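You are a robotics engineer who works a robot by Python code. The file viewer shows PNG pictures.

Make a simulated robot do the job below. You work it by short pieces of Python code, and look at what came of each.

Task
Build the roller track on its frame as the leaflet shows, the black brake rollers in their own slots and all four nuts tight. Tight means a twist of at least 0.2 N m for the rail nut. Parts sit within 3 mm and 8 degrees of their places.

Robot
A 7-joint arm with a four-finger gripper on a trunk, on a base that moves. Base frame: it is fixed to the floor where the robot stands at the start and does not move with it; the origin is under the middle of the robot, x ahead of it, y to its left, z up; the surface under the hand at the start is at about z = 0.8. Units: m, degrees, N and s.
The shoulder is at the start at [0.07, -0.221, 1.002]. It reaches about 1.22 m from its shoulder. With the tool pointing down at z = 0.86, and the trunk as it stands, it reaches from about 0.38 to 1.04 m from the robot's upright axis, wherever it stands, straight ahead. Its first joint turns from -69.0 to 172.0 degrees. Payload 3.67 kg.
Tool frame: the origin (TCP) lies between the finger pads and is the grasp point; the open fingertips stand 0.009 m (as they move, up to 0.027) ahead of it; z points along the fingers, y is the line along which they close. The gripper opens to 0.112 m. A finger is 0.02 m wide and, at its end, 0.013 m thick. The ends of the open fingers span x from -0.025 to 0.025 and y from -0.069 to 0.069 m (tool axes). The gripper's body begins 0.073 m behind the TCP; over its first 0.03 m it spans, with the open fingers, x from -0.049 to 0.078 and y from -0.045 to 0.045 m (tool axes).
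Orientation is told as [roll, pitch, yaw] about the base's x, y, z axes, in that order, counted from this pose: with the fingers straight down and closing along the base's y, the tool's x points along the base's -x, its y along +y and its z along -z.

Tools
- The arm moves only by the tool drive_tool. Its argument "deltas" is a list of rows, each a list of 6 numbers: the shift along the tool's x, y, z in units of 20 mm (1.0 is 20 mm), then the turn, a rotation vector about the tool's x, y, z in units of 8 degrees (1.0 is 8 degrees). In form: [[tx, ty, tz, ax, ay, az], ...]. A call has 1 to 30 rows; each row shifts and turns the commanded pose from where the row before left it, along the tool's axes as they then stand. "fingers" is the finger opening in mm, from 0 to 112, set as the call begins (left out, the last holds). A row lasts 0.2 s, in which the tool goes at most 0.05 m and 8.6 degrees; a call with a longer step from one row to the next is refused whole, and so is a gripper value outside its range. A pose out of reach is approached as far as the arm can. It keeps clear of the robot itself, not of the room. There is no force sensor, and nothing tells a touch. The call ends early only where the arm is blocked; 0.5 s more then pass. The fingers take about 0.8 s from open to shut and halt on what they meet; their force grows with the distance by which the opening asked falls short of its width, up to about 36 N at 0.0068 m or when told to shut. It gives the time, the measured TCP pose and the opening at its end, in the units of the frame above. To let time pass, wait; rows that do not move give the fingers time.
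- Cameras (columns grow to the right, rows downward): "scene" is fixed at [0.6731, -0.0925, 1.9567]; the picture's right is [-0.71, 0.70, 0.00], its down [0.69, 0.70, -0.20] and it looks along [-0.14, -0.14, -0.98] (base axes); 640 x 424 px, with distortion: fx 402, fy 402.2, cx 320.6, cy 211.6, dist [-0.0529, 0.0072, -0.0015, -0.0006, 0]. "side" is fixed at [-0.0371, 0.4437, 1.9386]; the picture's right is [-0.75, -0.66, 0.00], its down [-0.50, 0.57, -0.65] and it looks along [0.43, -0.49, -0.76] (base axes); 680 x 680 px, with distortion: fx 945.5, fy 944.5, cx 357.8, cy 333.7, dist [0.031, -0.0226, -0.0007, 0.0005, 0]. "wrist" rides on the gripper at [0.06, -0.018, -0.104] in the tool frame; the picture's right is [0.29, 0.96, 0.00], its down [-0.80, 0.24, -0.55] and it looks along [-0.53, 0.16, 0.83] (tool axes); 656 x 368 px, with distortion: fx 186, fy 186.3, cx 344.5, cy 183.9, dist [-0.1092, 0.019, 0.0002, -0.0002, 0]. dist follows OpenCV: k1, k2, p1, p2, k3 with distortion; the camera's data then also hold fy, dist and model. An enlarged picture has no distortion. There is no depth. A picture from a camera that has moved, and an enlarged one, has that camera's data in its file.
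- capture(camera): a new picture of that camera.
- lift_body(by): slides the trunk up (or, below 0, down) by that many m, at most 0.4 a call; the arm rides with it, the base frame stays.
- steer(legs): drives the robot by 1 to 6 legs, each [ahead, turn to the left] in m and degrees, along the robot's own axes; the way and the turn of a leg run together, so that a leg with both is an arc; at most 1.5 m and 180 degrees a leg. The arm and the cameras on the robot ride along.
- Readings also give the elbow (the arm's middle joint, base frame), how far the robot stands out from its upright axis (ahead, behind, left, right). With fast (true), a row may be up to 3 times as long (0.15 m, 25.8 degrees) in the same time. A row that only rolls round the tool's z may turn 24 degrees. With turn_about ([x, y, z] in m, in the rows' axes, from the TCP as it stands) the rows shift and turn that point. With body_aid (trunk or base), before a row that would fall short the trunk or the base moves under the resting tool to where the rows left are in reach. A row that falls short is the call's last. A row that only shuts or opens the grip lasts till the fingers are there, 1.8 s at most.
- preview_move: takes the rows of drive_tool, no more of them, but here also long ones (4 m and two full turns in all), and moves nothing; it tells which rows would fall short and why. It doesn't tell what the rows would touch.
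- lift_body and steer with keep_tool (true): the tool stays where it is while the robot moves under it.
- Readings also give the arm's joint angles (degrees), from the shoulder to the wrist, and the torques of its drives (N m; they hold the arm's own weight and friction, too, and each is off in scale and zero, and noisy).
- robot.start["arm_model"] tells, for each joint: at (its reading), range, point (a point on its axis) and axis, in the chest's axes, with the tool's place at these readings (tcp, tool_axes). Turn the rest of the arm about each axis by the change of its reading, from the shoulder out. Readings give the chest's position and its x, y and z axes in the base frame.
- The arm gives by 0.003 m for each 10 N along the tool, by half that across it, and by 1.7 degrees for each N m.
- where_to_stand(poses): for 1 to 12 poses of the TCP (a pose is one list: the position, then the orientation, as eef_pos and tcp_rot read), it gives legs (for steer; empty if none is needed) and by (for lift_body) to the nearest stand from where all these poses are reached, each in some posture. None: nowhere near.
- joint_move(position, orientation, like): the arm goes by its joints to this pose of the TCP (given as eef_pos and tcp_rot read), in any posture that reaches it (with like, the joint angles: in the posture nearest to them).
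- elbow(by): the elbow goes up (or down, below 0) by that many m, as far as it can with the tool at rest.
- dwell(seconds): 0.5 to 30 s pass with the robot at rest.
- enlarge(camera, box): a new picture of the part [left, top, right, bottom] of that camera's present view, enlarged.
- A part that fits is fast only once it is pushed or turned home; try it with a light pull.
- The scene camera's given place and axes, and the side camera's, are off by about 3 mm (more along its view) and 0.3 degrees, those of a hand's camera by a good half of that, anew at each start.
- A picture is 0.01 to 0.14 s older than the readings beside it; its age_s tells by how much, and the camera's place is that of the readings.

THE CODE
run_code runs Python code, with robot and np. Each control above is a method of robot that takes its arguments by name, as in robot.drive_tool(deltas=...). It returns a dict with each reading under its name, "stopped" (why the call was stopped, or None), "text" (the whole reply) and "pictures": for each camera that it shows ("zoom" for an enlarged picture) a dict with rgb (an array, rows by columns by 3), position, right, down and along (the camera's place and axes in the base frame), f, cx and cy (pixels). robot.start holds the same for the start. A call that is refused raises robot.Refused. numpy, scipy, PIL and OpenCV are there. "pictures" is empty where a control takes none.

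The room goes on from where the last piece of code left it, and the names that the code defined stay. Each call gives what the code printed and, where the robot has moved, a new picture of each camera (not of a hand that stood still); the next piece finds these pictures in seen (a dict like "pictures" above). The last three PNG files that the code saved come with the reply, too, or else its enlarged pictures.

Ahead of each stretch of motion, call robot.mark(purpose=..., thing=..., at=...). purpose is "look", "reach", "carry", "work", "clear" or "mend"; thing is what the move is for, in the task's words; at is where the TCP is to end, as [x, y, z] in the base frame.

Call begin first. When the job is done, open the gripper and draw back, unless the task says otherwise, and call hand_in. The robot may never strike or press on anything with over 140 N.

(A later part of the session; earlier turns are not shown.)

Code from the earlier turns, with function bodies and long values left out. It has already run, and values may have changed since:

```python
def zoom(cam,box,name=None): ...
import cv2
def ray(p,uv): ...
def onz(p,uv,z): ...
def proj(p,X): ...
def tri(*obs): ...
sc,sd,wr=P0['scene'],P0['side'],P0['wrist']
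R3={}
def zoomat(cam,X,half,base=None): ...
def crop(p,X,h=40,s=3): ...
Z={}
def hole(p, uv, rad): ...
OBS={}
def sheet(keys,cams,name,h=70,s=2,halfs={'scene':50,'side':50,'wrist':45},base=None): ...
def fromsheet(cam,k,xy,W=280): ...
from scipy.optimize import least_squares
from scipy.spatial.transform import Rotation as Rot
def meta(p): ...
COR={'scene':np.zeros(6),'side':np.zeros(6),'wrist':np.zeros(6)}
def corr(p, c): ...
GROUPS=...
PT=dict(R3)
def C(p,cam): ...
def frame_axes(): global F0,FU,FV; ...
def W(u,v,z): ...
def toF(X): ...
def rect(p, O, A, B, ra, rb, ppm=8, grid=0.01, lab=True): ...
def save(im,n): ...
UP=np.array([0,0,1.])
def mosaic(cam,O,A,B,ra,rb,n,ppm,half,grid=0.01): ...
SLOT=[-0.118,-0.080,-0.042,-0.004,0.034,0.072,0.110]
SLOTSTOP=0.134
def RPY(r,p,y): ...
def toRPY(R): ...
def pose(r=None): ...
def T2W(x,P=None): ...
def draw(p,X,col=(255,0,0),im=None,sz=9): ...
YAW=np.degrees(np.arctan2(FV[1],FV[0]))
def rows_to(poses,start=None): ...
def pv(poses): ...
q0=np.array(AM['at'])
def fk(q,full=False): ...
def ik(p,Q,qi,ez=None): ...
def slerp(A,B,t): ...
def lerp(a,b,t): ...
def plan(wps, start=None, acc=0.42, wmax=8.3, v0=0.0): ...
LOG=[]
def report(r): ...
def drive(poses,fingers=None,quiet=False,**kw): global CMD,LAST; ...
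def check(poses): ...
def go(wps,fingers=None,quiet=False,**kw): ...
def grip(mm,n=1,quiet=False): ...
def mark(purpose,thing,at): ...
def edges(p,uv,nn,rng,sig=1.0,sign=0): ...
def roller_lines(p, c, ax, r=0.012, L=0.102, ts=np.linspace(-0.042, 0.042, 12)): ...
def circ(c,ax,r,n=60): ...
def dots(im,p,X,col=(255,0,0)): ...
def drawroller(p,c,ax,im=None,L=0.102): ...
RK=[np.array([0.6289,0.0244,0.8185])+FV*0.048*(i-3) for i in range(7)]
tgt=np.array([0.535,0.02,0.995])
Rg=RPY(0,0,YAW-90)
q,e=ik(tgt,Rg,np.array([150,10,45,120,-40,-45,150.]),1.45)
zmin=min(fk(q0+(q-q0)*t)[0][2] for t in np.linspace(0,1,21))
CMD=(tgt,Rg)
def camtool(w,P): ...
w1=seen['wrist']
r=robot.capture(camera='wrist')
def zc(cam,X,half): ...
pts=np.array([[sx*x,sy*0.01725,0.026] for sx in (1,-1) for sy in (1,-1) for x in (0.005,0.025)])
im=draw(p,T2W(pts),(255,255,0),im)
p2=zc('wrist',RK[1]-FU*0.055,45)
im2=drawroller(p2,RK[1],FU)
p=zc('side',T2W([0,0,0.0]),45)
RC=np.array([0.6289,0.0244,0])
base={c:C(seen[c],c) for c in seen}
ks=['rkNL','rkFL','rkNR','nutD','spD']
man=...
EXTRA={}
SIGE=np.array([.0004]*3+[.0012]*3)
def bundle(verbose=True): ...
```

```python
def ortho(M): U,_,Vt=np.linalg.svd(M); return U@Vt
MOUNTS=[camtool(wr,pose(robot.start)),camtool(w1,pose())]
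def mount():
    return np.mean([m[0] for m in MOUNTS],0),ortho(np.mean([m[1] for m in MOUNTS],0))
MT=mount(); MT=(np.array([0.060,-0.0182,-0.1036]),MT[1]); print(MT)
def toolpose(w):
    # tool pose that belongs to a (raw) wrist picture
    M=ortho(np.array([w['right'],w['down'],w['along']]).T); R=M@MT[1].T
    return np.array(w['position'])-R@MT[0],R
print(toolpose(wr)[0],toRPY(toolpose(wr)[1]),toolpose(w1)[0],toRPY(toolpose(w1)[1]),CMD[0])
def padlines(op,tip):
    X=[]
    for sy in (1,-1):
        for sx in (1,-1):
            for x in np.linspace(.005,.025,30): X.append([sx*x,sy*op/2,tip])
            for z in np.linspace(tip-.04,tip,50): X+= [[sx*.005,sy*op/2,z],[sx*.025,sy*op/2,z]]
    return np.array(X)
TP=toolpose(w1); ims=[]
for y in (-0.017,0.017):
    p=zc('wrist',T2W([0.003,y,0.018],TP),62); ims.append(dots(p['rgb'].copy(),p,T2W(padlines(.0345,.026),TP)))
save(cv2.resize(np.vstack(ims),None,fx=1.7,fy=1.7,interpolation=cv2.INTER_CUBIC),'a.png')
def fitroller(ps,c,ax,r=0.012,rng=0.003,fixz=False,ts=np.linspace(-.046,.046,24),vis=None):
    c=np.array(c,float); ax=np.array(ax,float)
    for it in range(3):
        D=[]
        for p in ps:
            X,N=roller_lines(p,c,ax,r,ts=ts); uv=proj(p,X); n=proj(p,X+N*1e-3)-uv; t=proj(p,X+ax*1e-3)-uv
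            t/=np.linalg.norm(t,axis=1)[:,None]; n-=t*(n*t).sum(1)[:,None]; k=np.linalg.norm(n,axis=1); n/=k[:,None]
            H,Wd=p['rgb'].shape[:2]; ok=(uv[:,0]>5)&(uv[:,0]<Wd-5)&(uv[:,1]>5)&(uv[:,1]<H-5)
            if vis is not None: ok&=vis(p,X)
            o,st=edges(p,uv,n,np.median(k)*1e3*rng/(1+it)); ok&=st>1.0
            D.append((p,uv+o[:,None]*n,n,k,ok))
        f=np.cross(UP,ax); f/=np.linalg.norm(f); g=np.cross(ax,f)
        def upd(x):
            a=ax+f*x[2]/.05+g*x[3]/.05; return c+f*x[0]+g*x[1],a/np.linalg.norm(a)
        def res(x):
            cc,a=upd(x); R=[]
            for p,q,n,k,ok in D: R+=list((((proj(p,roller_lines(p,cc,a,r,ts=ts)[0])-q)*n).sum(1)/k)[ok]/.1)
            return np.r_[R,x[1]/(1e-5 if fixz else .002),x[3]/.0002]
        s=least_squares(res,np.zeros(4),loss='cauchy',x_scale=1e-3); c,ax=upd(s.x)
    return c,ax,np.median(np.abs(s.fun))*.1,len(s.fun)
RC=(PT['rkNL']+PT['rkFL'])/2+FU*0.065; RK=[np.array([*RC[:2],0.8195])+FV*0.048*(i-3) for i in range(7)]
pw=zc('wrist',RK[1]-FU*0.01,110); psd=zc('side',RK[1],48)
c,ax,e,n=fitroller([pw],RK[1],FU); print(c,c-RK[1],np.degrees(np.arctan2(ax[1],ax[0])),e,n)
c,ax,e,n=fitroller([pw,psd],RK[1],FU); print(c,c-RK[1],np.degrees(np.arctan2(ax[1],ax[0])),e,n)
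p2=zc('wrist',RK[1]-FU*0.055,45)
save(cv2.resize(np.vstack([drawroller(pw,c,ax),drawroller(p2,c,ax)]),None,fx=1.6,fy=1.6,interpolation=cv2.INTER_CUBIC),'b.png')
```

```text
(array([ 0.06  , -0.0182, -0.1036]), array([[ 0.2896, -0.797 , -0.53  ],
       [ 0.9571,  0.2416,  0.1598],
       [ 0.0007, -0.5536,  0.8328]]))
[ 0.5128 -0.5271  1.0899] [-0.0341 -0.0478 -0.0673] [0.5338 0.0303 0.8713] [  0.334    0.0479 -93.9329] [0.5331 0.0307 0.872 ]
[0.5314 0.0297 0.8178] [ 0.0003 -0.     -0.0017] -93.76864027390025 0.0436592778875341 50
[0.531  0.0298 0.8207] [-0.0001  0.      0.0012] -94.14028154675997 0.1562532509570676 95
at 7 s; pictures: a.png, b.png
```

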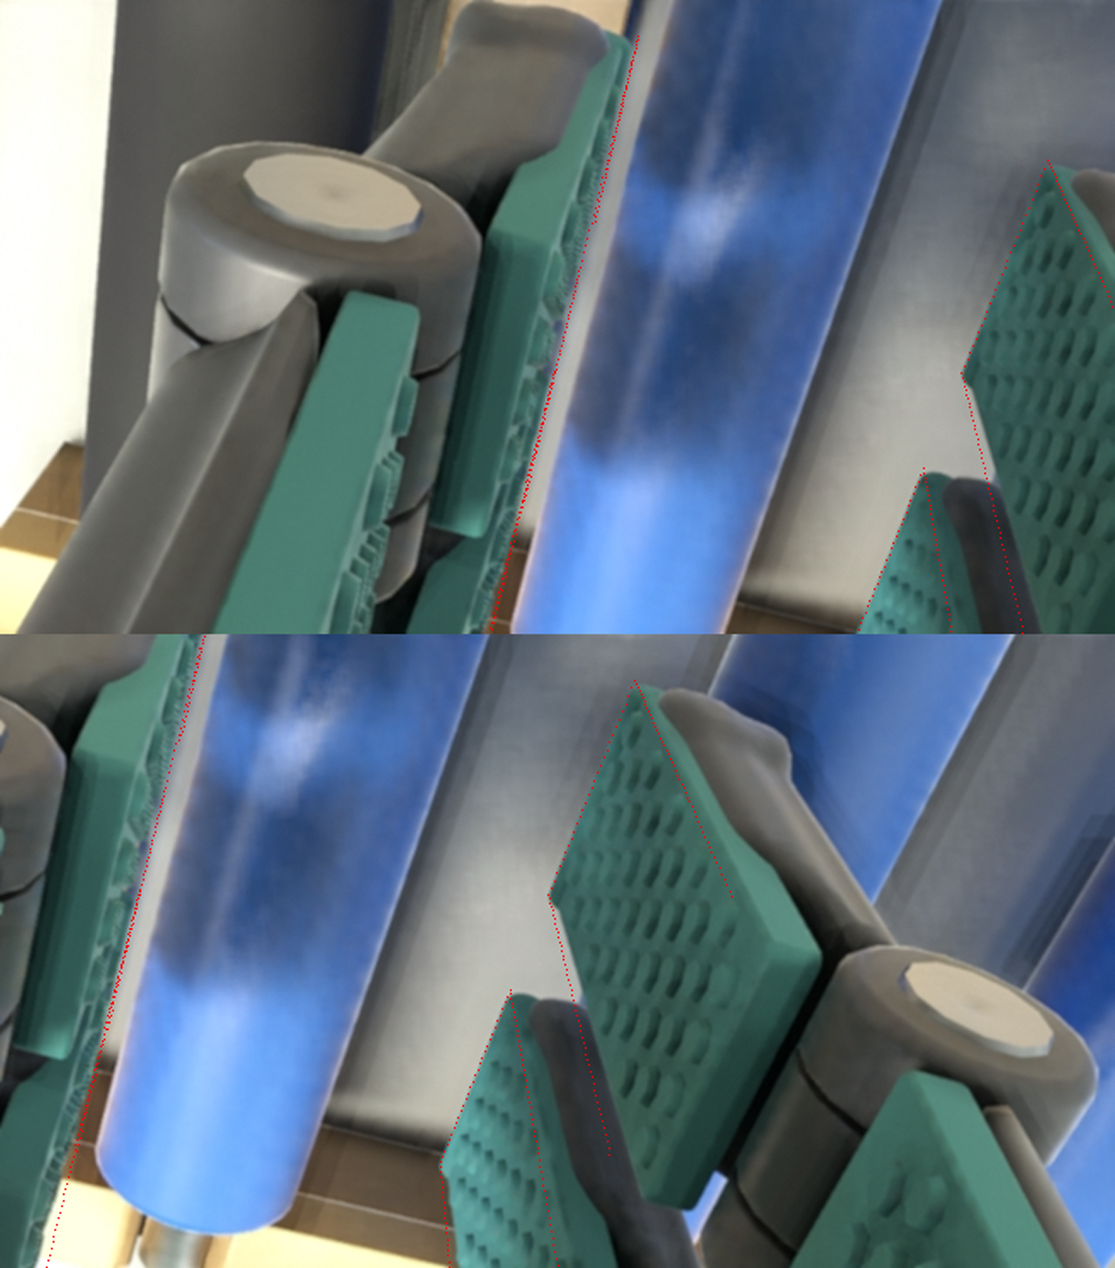

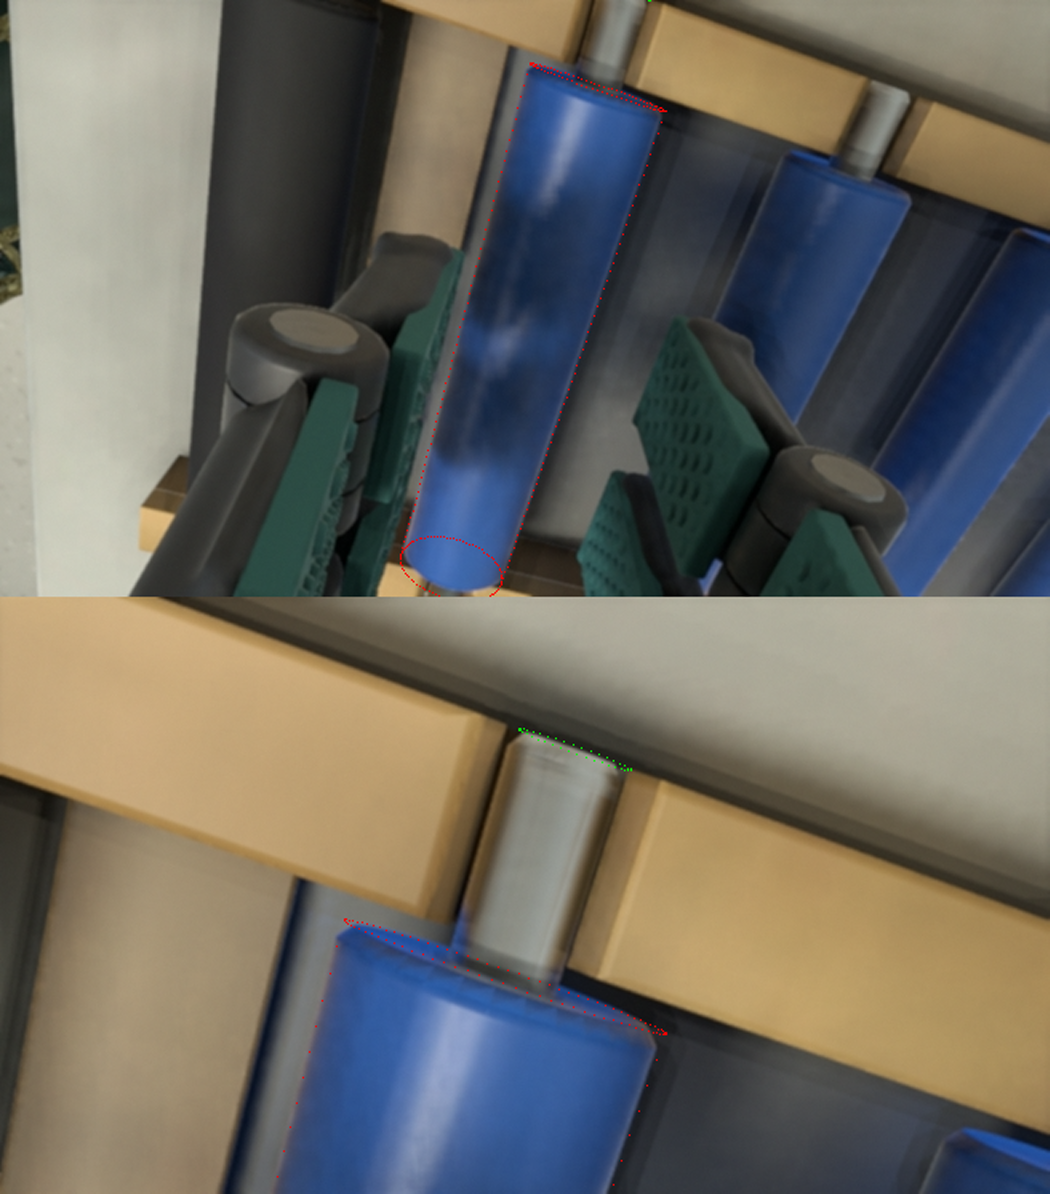

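```python
def rv(a): return Rot.from_rotvec(np.radians(a)).as_matrix()
tg=np.array([0.5306,0.0302,0.8430]); Rg2=rv([-0.25,-0.07,0.13])@CMD[1]
go([([tg[0],tg[1],0.858],Rg2,0.006,0.015),(tg,None,0,0.008)])
r=grip(17)
```

```text
t 8.5 pos [0.5316 0.0297 0.8438] err mm [ 1.  -0.5  0.8] rot err [ 0.34 -0.14 -0.26] open 0.0345 stopped None
   q [148.6, 3.9, 37.0, 125.0, -37.2, -36.7, 156.5] tau [30.07, 6.66, 8.58, -9.63, -0.09, 0.14, 0.23]
t 9.1 pos [0.5312 0.0297 0.8441] err mm [ 0.6 -0.5  1.1] rot err [0.05 0.08 0.04] open 0.024 stopped None
   q [148.5, 3.9, 37.1, 124.8, -37.1, -37.1, 156.2] tau [29.46, 6.38, 7.57, -10.66, -0.39, 0.03, 0.13]
at 9 s; pictures: scene, wrist, side
```

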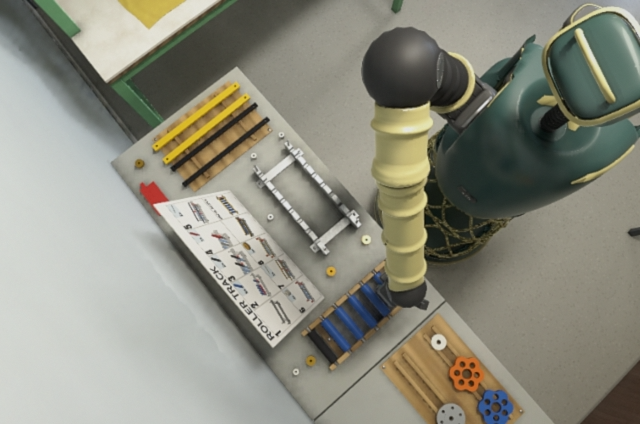

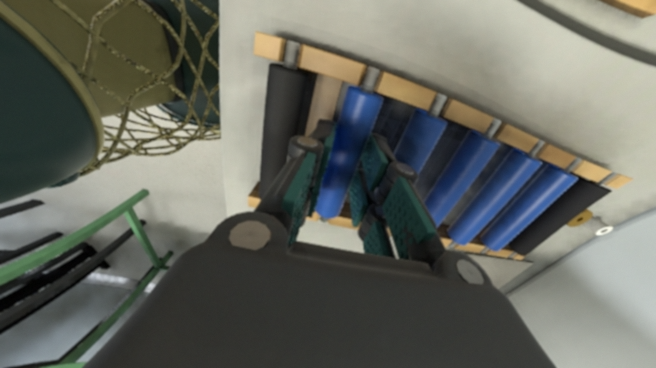

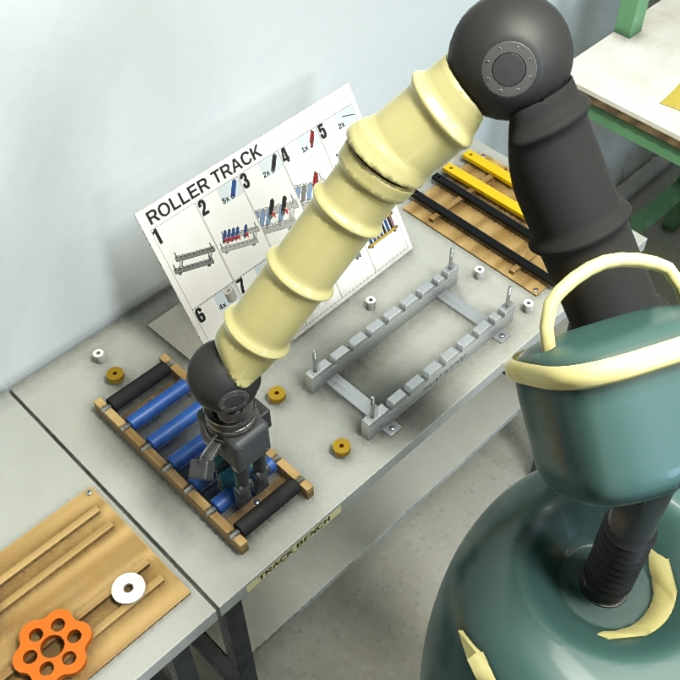

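```python
def toT(X,P): return (np.array(X)-P[0])@P[1]
def here():
    w=seen['wrist']; TP=toolpose(w); m=camtool(w,pose()); MOUNTS.append(m)
    print('cam-pose minus cmd mm',np.round((TP[0]-CMD[0])*1000,2),'rot',np.round(np.degrees(Rot.from_matrix(TP[1]@CMD[1].T).as_rotvec()),2),' reading minus cam',np.round((pose()[0]-TP[0])*1000,2))
    return TP
TP=here()
c0=T2W([0,0,0.0235],TP); pw=zc('wrist',T2W([0.02,0,0.0235],TP),110)
c,ax,e,n=fitroller([pw],c0,TP[1][:,0],r=0.01187,ts=np.linspace(0.027,0.047,12),fixz=True); print(toT(c,TP),ax@TP[1],e,n)
p2=zc('wrist',T2W([0.05,0,0.0235],TP),50)
save(cv2.resize(np.vstack([dots(drawroller(pw,c,ax),pw,T2W(padlines(.024,.0268),TP),(255,255,0)),drawroller(p2,c,ax)]),None,fx=1.6,fy=1.6,interpolation=cv2.INTER_CUBIC),'a.png')
ZT=0.8392; ZSEAT=0.8317
YAW=np.degrees(np.arctan2(FV[1],FV[0])); RP=RPY(0,0,YAW)
tg=W(SLOT[0],0,0.880)
mark('carry','blue roller',W(SLOT[0],0,0.856))
p0=CMD[0]
wp=[([p0[0],p0[1],0.862],None,0,0.012),([p0[0],p0[1],0.94],None,(0.05,0.05)),(W(SLOT[0],0,0.94),RP,(0.02,0.025)),(tg,None,0,0.02)]
ps=plan(wp); print(len(ps),check(ps))
for p_,R_ in ps: print(toF(p_),np.round(toRPY(R_)[2],1))
```

```text
cam-pose minus cmd mm [ 1.59  1.23 -0.24] rot [ 0.02  0.03 -0.03]  reading minus cam [-0.99 -1.73  1.34]
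[-0.      0.      0.0235] [ 0.9998  0.001  -0.0193] 0.01646701760425573 26
18 every row is in reach
[-0.3457 -0.0065  0.8509] -93.6
[-0.3457 -0.0065  0.8626] -93.6
[-0.3457 -0.0065  0.8842] -93.6
[-0.3402 -0.0063  0.9226] -91.5
[-0.3199 -0.0057  0.9369] -83.4
[-0.2996 -0.0052  0.9399] -75.4
[-0.2792 -0.0046  0.94  ] -67.4
[-0.2589 -0.004   0.94  ] -59.4
[-0.2386 -0.0034  0.94  ] -51.4
[-0.2183 -0.0029  0.94  ] -43.4
[-0.198  -0.0023  0.94  ] -35.3
[-0.1777 -0.0017  0.94  ] -27.3
[-0.1574 -0.0011  0.94  ] -19.3
[-0.137  -0.0005  0.94  ] -11.3
[-0.1206 -0.0001  0.9297] -4.8
[-0.118  -0.      0.9085] -3.8
[-0.118  -0.      0.8892] -3.8
[-0.118 -0.     0.88 ] -3.8
at 9 s; pictures: scene, wrist, side, a.png
```

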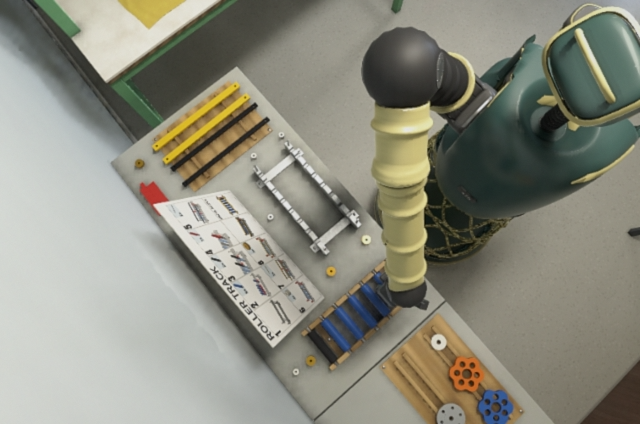

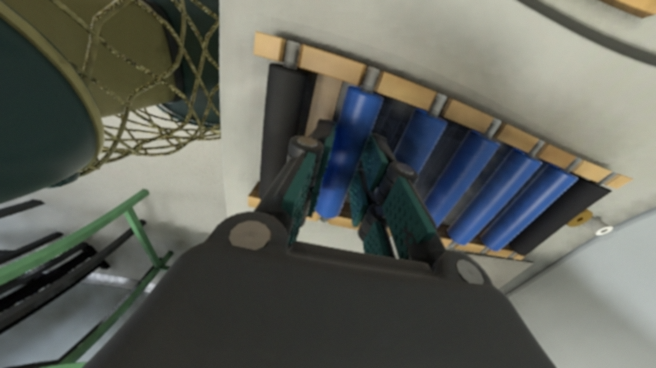

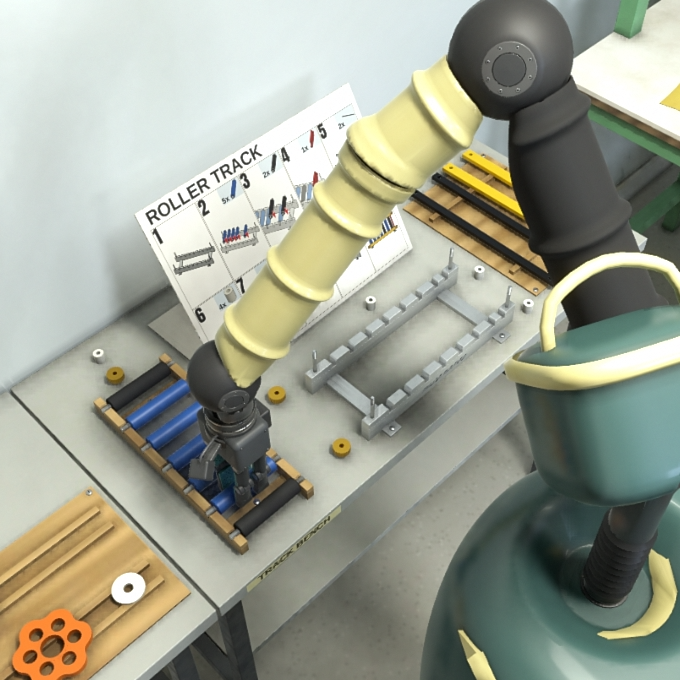

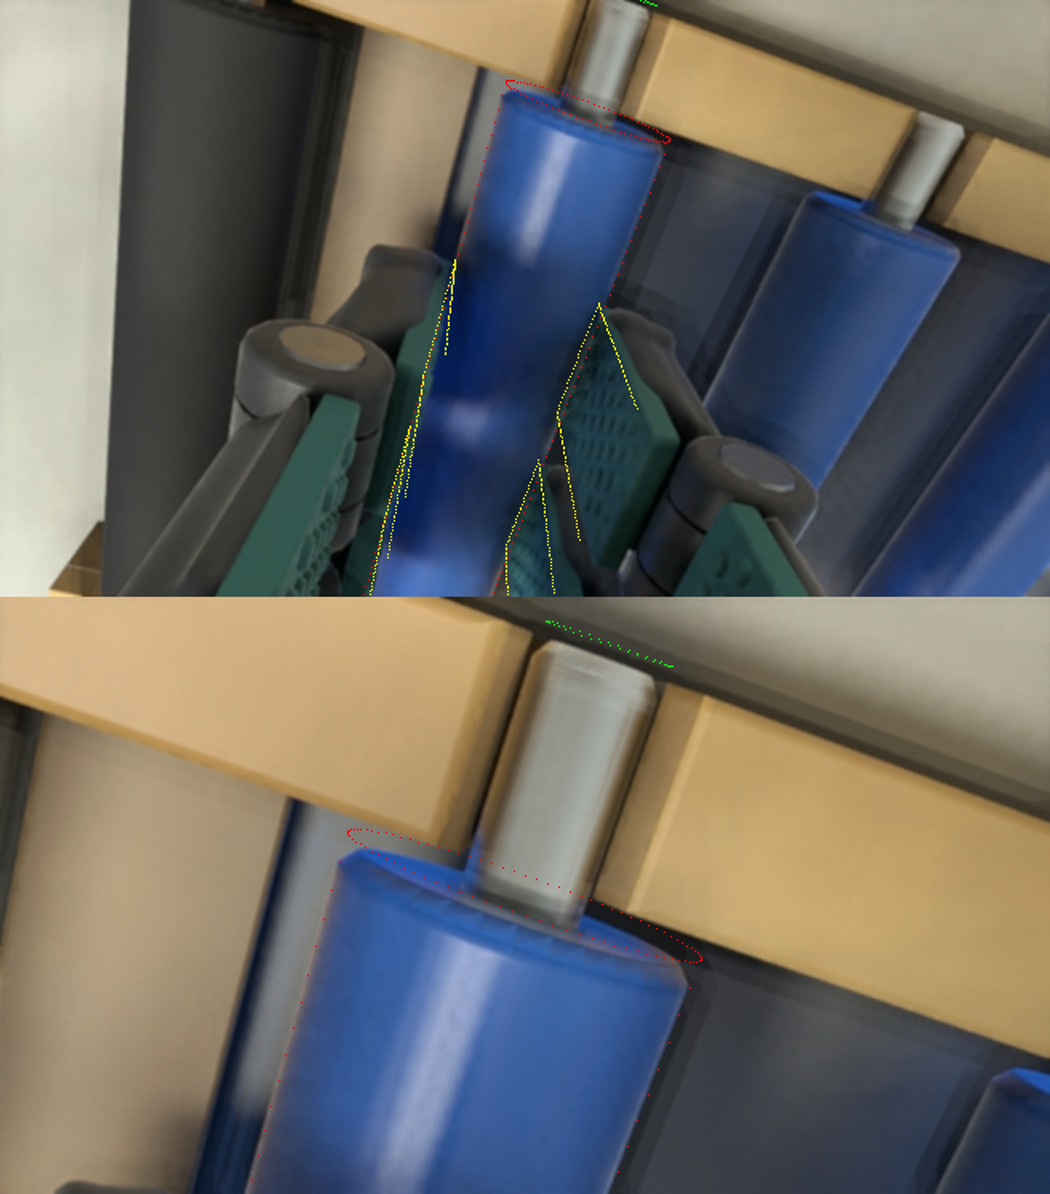

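```python
wp[-1]=(W(SLOT[0],-0.001,0.880),None,0,0.02); wp[-2]=(W(SLOT[0],-0.001,0.94),RP,(0.02,0.025))
r=go(wp)
```

```text
t 13.2 pos [ 0.5212 -0.1979  0.8789] err mm [ 0.1 -0.5 -1.1] rot err [-0.19  0.11 -0.04] open 0.024 stopped None
   q [146.0, 45.8, 39.0, 133.6, -65.2, -64.0, 68.7] tau [26.81, -16.06, 15.62, -7.61, -0.04, -0.01, 0.16]
at 13 s; pictures: scene, wrist, side
```

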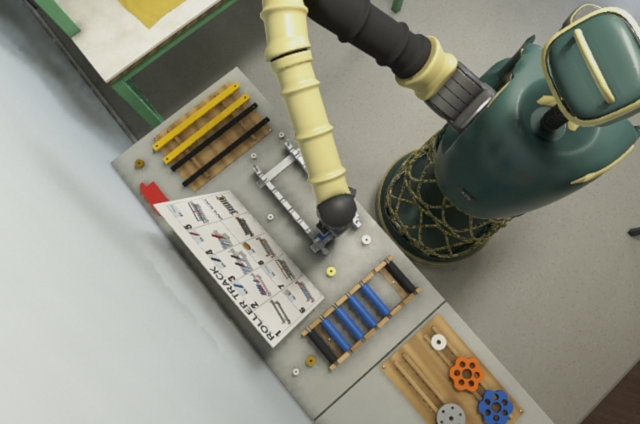

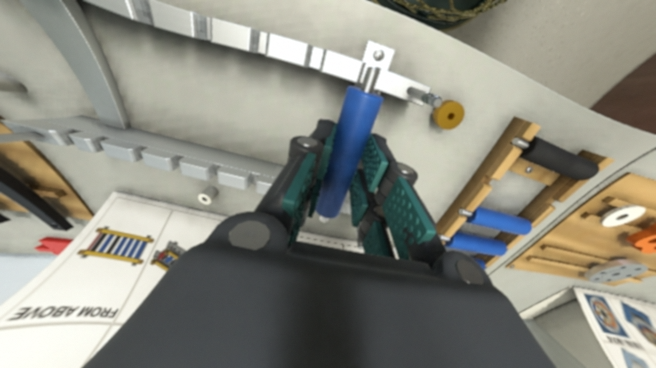

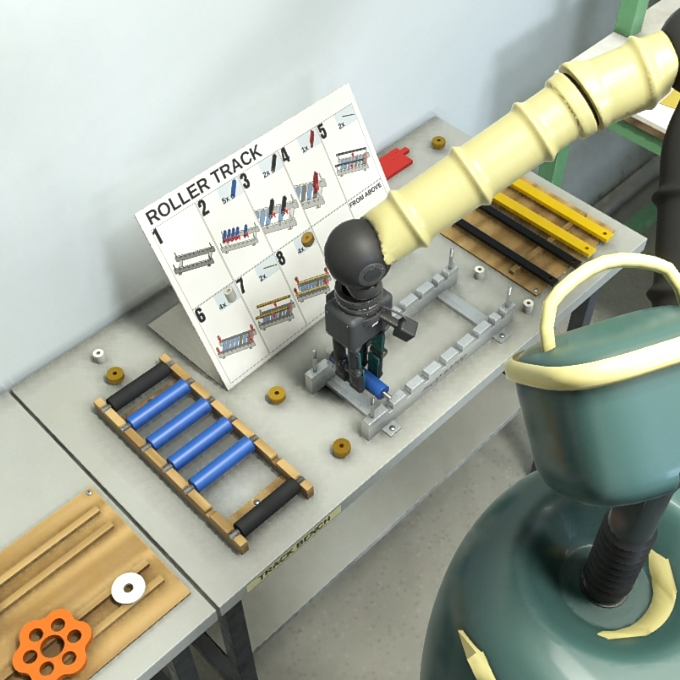

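```python
TP=here()
def teeth():
    e=[-0.164]+[s+d for s in SLOT+[SLOTSTOP] for d in (-0.0065,0.0065)]+[0.164]
    return list(zip(e[::2],e[1::2]))
def framelines(step=0.0007):
    X=[]
    for a,b in teeth():
        for vc in (-0.059,0.059):
            for u in np.arange(a,b,step): X+=[W(u,vc-.007,ZT),W(u,vc+.007,ZT)]
            for v in np.arange(vc-.007,vc+.007,step): X+=[W(a,v,ZT),W(b,v,ZT)]
    return np.array(X)
c=T2W([-0.0012,0,0.0235],TP); ax=TP[1][:,0]; print('roller in frame',toF(c))
ims=[]
for X,h in ((W(-0.105,-0.055,ZT),75),(W(-0.05,0.059,ZT),75)):
    p=zc('wrist',X,h); im=drawroller(p,c,ax); ims.append(dots(im,p,framelines(),(255,0,255)))
save(cv2.resize(np.vstack(ims),None,fx=1.7,fy=1.7,interpolation=cv2.INTER_CUBIC),'a.png')
p=zc('side',W(-0.118,-0.01,ZT),50); save(dots(drawroller(p,c,ax),p,framelines(),(255,0,255)),'b.png')
for k in ('stNL','nutC','spC','stFR'): R3[k]=PT[k]
base={c_:C(seen[c_],c_) for c_ in seen}
sheet(['stNL','nutC','spC'],['wrist'],'c.png',h=140,s=1,halfs={'wrist':35},base=base)
```

```text
cam-pose minus cmd mm [ 0.53  1.73 -1.21] rot [-0.13 -0.02 -0.2 ]  reading minus cam [-0.45 -2.27  0.11]
roller in frame [-0.1197  0.0006  0.8553]
at 13 s; pictures: a.png, b.png, c.png
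```

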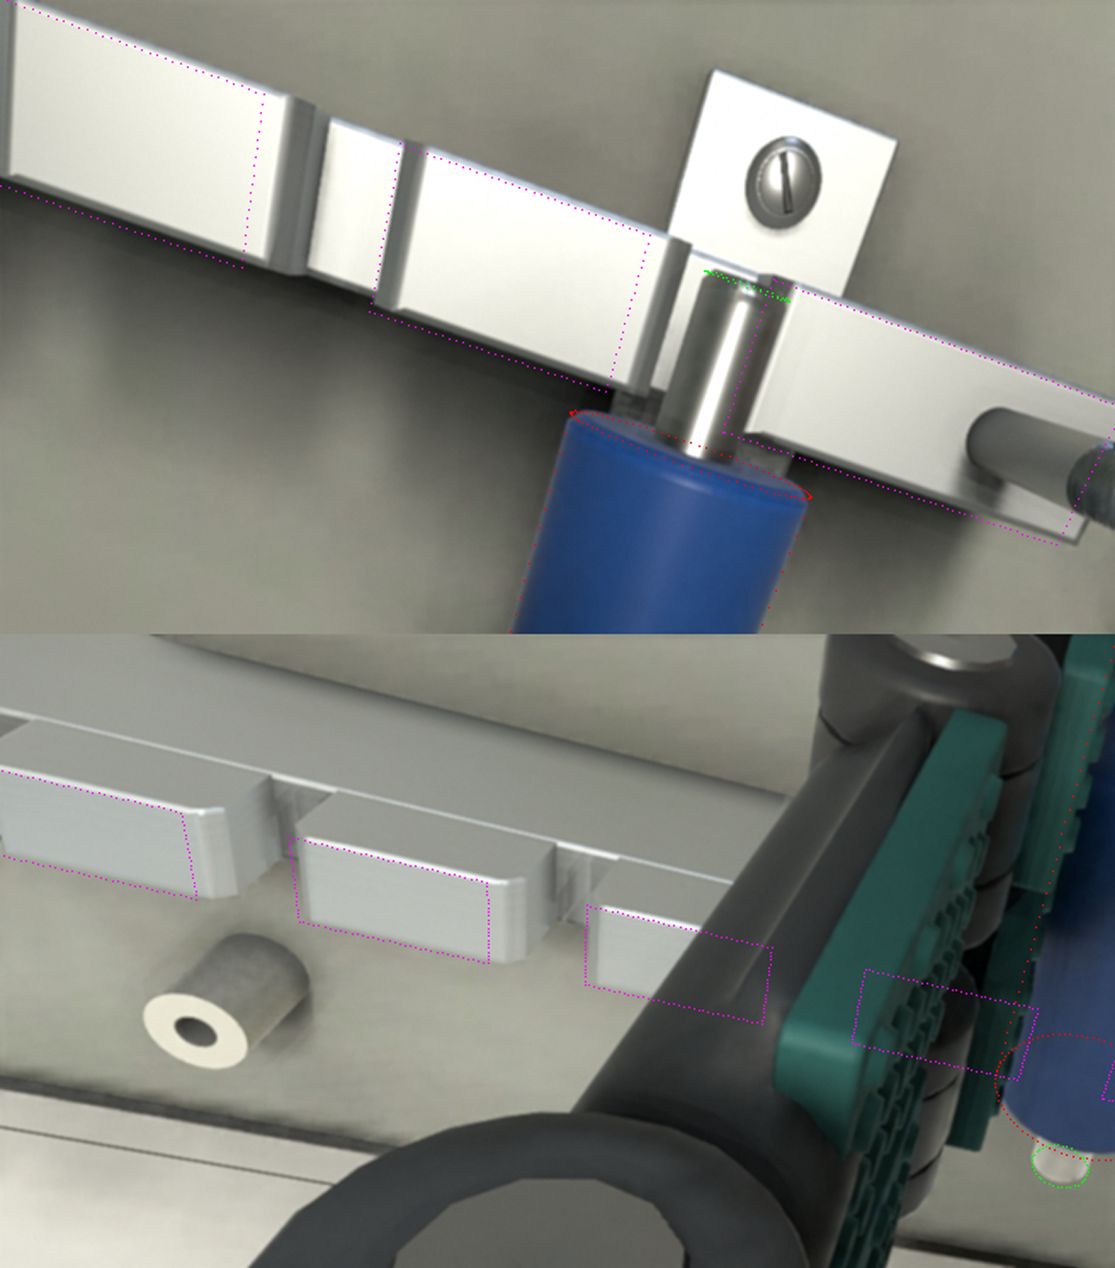

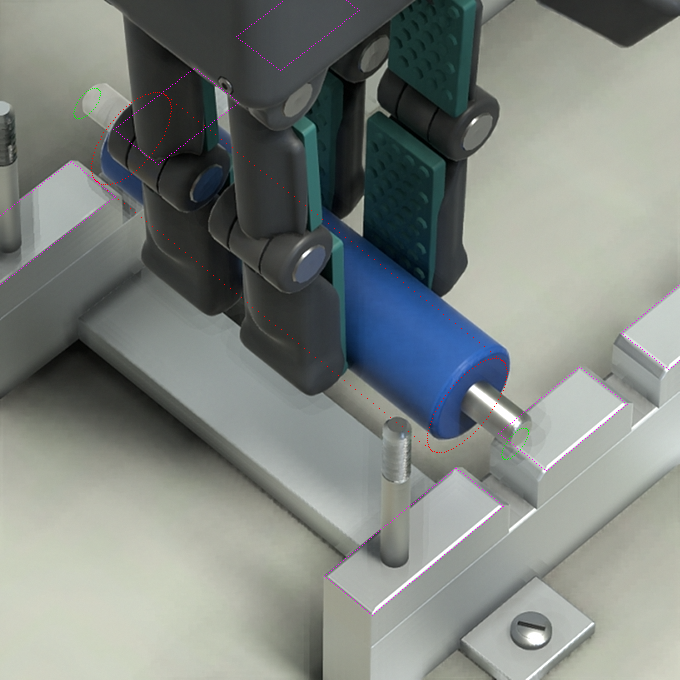

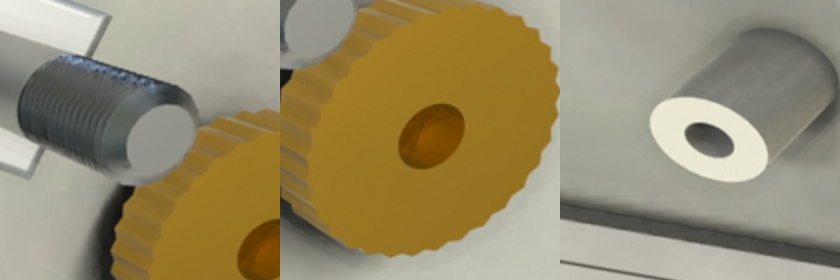

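```python
def setcam(p,TP):
    q=dict(p); q['position']=TP[0]+TP[1]@MT[0]; q['right'],q['down'],q['along']=(TP[1]@MT[1]).T
    return corr(q,COR['wrist'])
def bestpose():
    a=toolpose(seen['wrist']); b=pose(); 
    p=0.6*CMD[0]+0.2*a[0]+0.2*b[0]
    d=0.35*Rot.from_matrix(a[1]@CMD[1].T).as_rotvec()+0.35*Rot.from_matrix(b[1]@CMD[1].T).as_rotvec()
    return p,Rot.from_rotvec(d).as_matrix()@CMD[1]
def zw(X,half,TP):
    return setcam(zoomat('wrist',X,half,setcam(seen['wrist'],TP)),TP)
def moved(TP,x): return TP[0]+x[:3],Rot.from_rotvec(x[3:6]).as_matrix()@TP[1]
def frame_edge_model(u0,far=True):
    E=[]
    for a,b in teeth():
        for u in np.arange(a+.003,b-.002,.004):
            E+=[(W(u,-.066,ZT-.0003),FV,FU),(W(u,-.052,ZT-.0003),FV,FU)]
            if far: E+=[(W(u,.066,ZT-.0003),FV,FU)]
        for v in np.arange(-.064,-.0535,.002):
            if a>-.16: E.append((W(a,v,ZT),FU,FV))
            if b<.16: E.append((W(b,v,ZT),FU,FV))
    return [np.array(z) for z in zip(*E)]
def edgefit(TP,pics,model,rng=(0.0012,0.0006,0.0004),sp=0.001,sr=0.002,mask=None,show=None,minst=2.0):
    X,N,T=model; x=np.zeros(6)
    for rg in rng:
        D=[]
        for p in pics:
            q=setcam(p,moved(TP,x)); uv=proj(q,X); n=proj(q,X+N*1e-3)-uv; t=proj(q,X+T*1e-3)-uv
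            t/=np.linalg.norm(t,axis=1)[:,None]; n-=t*(n*t).sum(1)[:,None]; k=np.linalg.norm(n,axis=1); n/=k[:,None]
            H,Wd=p['rgb'].shape[:2]; ok=(uv[:,0]>8)&(uv[:,0]<Wd-8)&(uv[:,1]>8)&(uv[:,1]<H-8)&((X-q['position'])@q['along']>0.02)
            if mask is not None: ok&=mask(q,X)
            i=np.where(ok)[0]
            if not len(i): continue
            R_=max(1.5,np.median(k[i])*1e3*rg)
            o,st=edges(p,uv[i],n[i],R_); g=(st>minst)&(np.abs(o)<R_-.3); i=i[g]
            D.append((p,i,uv[i]+o[g][:,None]*n[i],n[i],k[i]))
        def res(x):
            R=[]
            for p,i,m,n,k in D:
                if len(i): R+=list(((np.atleast_2d(proj(setcam(p,moved(TP,x)),X[i]))-m)*n).sum(1)/k/.12)
            return np.r_[R,x[:3]/sp*2,x[3:]/sr*2]
        s=least_squares(res,x,loss='cauchy',x_scale=1e-3); x=s.x
    TP2=moved(TP,x)
    if show:
        ims=[]
        for p,i,m,n,k in D:
            q=setcam(p,TP2); im=dots(p['rgb'].copy(),q,X,(255,0,255))
            for a in m: im[int(round(a[1])),int(round(a[0]))]=(0,200,0)
            ims.append(im)
        show.extend(ims)
    print('edgefit n',len(s.fun)-6,'med %.3f'%(np.median(np.abs(s.fun))*.12),'minus cmd: frame mm',np.round([(TP2[0]-CMD[0])@FU*1e3,(TP2[0]-CMD[0])@FV*1e3,(TP2[0]-CMD[0])[2]*1e3],2),'rot',np.round(np.degrees(Rot.from_matrix(TP2[1]@CMD[1].T).as_rotvec()),2))
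    return TP2
def notgripper(q,X):
    # leave out points hidden by the fingers, the body or a held roller
    uv=proj(setcam(seen['wrist'],CURTP),X)
    poly=np.array([(345,80),(388,90),(385,135),(420,165),(445,245),(656,300),(656,368),(0,368),(0,300),(205,235),(250,208),(285,135),(330,115)],np.float32)
    return np.array([cv2.pointPolygonTest(poly,(float(a),float(b)),False)<0 for a,b in uv])
CURTP=bestpose(); print(CURTP[0]-CMD[0])
pics=[zw(W(-0.105,-0.055,ZT),75,CURTP),zw(W(-0.04,-0.058,ZT),75,CURTP),zw(W(-0.03,0.059,ZT),75,CURTP)]
sh=[None]; TP=edgefit(CURTP,pics,frame_edge_model(0),mask=notgripper,show=sh)
c=T2W([-0.0012,0,0.0235],TP); ax=TP[1][:,0]; print('roller in frame',toF(c),np.degrees(ax@FU),np.degrees(ax[2]))
save(cv2.resize(np.vstack([drawroller(setcam(pics[0],TP),c,ax,sh[1])]+sh[2:]),None,fx=1.3,fy=1.3,interpolation=cv2.INTER_CUBIC),'a.png')
for k,xy in {'stNL':(160,137.5),'nutC':(432,136),'spC':(709,140)}.items():
    uv=fromsheet('wrist',k,xy); q=setcam(Z['wrist',k],TP); print(k,(onz(q,uv,PT[k][2])-PT[k])*1000)
    OBS['wrist2',k]=(meta(Z['wrist',k]),uv)
psd=zc('side',W(-0.118,-0.01,ZT),50)
c2,ax2,e,n=fitroller([zw(T2W([0.04,0,0.0235],TP),70,TP),psd],c,ax,r=0.01187,ts=np.linspace(0.028,0.047,12)); print(toF(c2+ax2*.038),toF(c+ax*.038),e)
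```

```text
[ 0.0001  0.0002 -0.0005]
edgefit n 138 med 0.055 minus cmd: frame mm [ 0.4   1.21 -0.91] rot [-0.1   0.45 -0.08]
roller in frame [-0.1175  0.0012  0.8556] -0.08224015634596982 0.44027668687751575
stNL [0.2704 0.1979 0.    ]
nutC [-0.4529  0.5802  0.    ]
spC [-1.0346  0.4741  0.    ]
[-0.1175 -0.0368  0.8561] [-0.1176 -0.0368  0.8559] 0.04044411794955738
at 13 s; pictures: a.png
```

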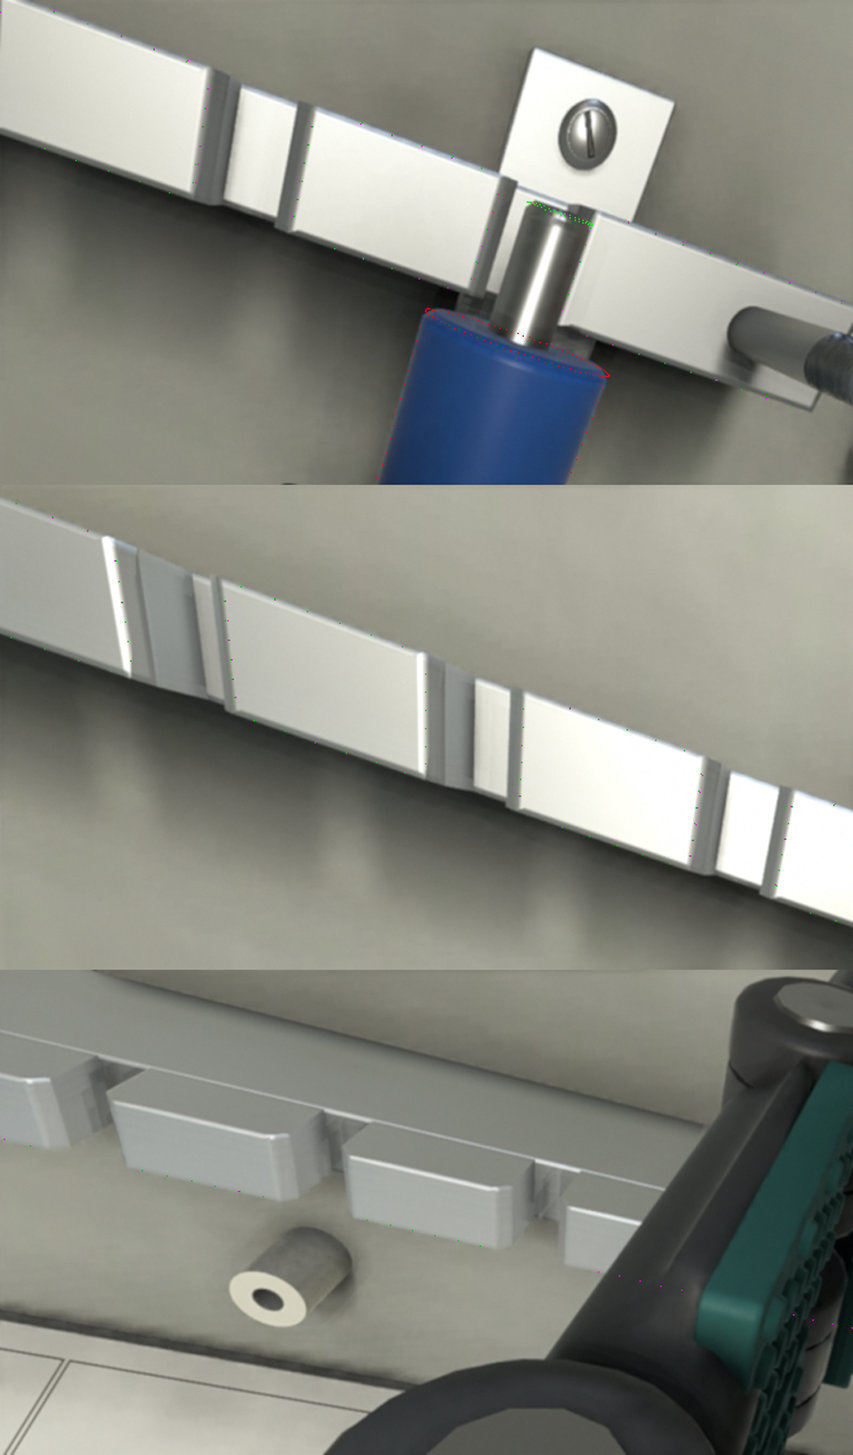

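```python
p0=CMD[0]+FU*(-0.0004)+FV*(-0.0010)
r=go([([p0[0],p0[1],0.876],None,0.002,0.008),([p0[0],p0[1],0.8563],None,0,0.007)])
```

```text
t 14.5 pos [ 0.5196 -0.1973  0.8566] err mm [-0.5 -0.4  0.3] rot err [-0.09  0.11  0.06] open 0.024 stopped None
   q [143.9, 45.6, 38.2, 134.3, -68.0, -62.1, 70.2] tau [26.22, -16.07, 14.08, -6.64, -0.22, -0.35, 0.27]
at 15 s; pictures: scene, wrist, side
```

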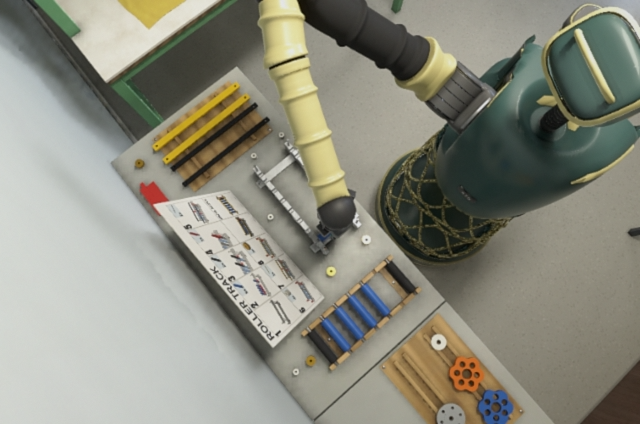

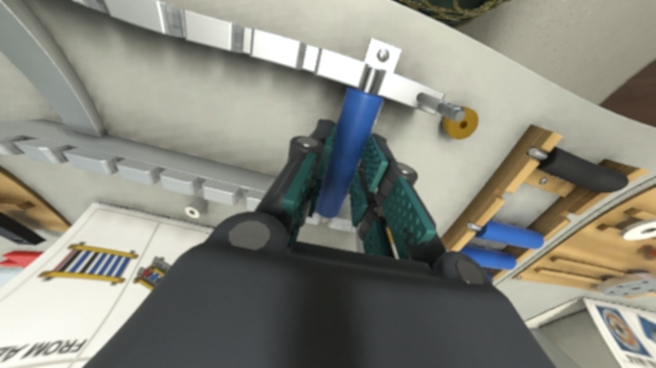

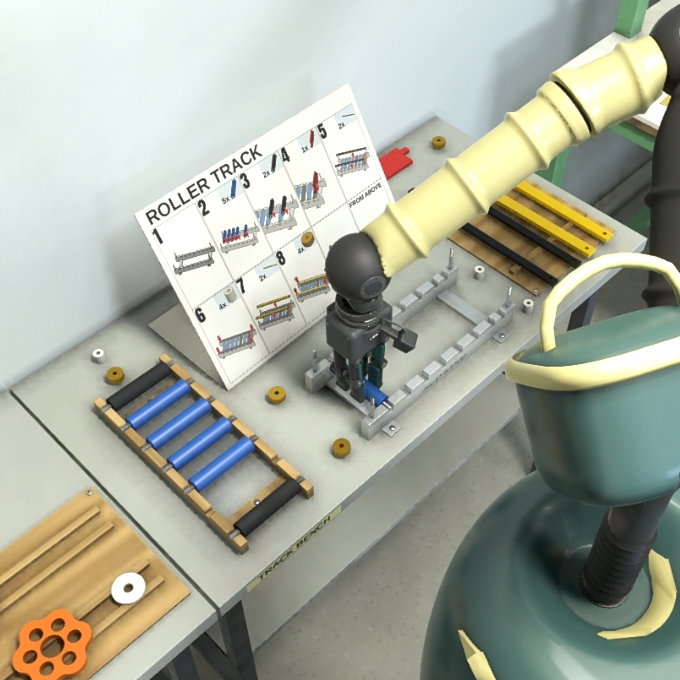

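```python
def axle_end(TP,xo=0.0,zr=0.0235):
    # where the near axle end lies along the tool's x
    p=zw(T2W([0.058,0,zr],TP),45,TP); ys=np.linspace(-.002,.002,7)
    X=T2W(np.c_[np.full(7,0.0648+xo),ys,np.full(7,zr+.002)],TP); uv=proj(p,X); n=proj(p,X+TP[1][:,0]*1e-3)-uv; k=np.linalg.norm(n,axis=1); n/=k[:,None]
    o,st=edges(p,uv,n,k.mean()*1.5); return xo+np.median(o/k)*1e-3,np.std(o/k),p
def look_frame(u,xo=0.0,name='a.png'):
    global CURTP
    here(); CURTP=bestpose()
    pics=[zw(W(u,-0.055,ZT),75,CURTP),zw(W(u+0.065,-0.058,ZT),75,CURTP),zw(W(u-0.06,-0.058,ZT),75,CURTP)]
    sh=[None]; TP=edgefit(CURTP,pics,frame_edge_model(0,far=False),mask=notgripper,show=sh,sr=0.0012)
    c=T2W([xo,0,0.0235],TP); ax=TP[1][:,0]; print('roller in frame',toF(c),'yaw',np.round(np.degrees(ax@FU),2),'tilt',np.round(np.degrees(ax[2]),2))
    p=zw(T2W([0.055,0,0.0235],TP),45,TP)
    im=dots(drawroller(p,c,ax),p,framelines(.0004),(255,0,255))
    psd=zc('side',W(u,-0.04,ZT),36); im2=dots(drawroller(psd,c,ax),psd,framelines(.0004),(255,0,255))
    save(np.hstack([cv2.resize(im,(int(im.shape[1]*680/im.shape[0]),680),interpolation=cv2.INTER_CUBIC)[:,200:1000],im2]),name)
    return TP,toF(c)
TP,cf=look_frame(SLOT[0],-0.0012)
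```

```text
cam-pose minus cmd mm [ 0.02  0.37 -0.23] rot [-0.07  0.01 -0.11]  reading minus cam [-0.57 -0.78  0.53]
edgefit n 124 med 0.054 minus cmd: frame mm [0.79 0.78 1.22] rot [0.8  0.04 0.08]
roller in frame [-0.1179 -0.0001  0.834 ] yaw 0.08 tilt 0.09
at 15 s; pictures: a.png
```

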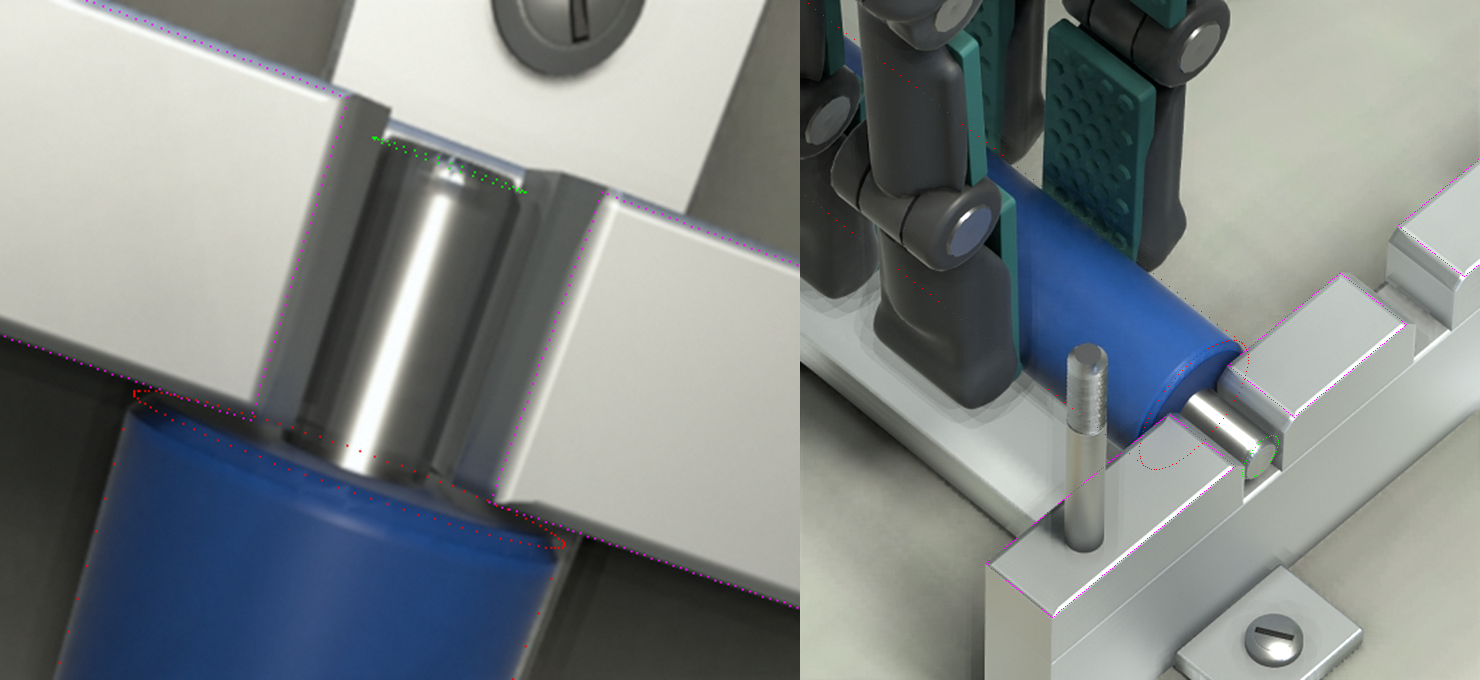

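```python
RG_=rv([-0.1,-0.03,0.1])@RPY(0,0,YAW-90)
def up(z,p=None): p=CMD[0] if p is None else p; return np.array([p[0],p[1],z])
def release_roller(name):
    mark('clear',name,up(0.885))
    drive([CMD]+plan([(up(0.864),None,0,0.006),(up(0.885),None,0,0.02)]),27.2,quiet=True)
def pick_roller(i,name,off=(0,0),Rg=None):
    g=up(0.8430,RK[i]+np.array([-0.0003,-0.0007,0])+FU*off[0]+FV*off[1]); Rg=RG_ if Rg is None else Rg
    mark('reach',name,g); f=toF(CMD[0]); gf=toF(g)
    wp=[(up(0.925),None,(0.03,0.03))]
    if gf[1]>0.06:
        wp.append((W(-0.30,0.04,0.925),slerp(CMD[1],Rg,(f[0]+0.30)/(f[0]+0.30+np.hypot(0.046,gf[1]-0.04))),0.07))
    wp+=[(up(0.925,g),Rg,(0.035,0.04)),(up(0.865,g),None,0,0.03),(g,None,0,0.012)]
    go(wp,fingers=35); return grip(17)
release_roller('blue roller')
r=pick_roller(2,'blue roller')
```

```text
t 20.2 pos [0.5792 0.0258 0.8417] err mm [ 0.5 -0.1 -1.3] rot err [-0.03 -0.36  0.06] open 0.0352 stopped None
   q [144.8, 5.9, 36.7, 119.5, -39.7, -40.6, 154.6] tau [33.71, 4.98, 9.77, -9.63, -0.18, 0.1, 0.25]
t 20.8 pos [0.5778 0.0257 0.8421] err mm [-0.9 -0.2 -0.9] rot err [-0.02 -0.26  0.06] open 0.0239 stopped None
   q [144.8, 6.0, 36.7, 119.5, -39.7, -40.6, 154.6] tau [33.61, 5.03, 9.31, -11.63, -0.51, 0.2, 0.11]
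at 21 s; pictures: scene, wrist, side
```

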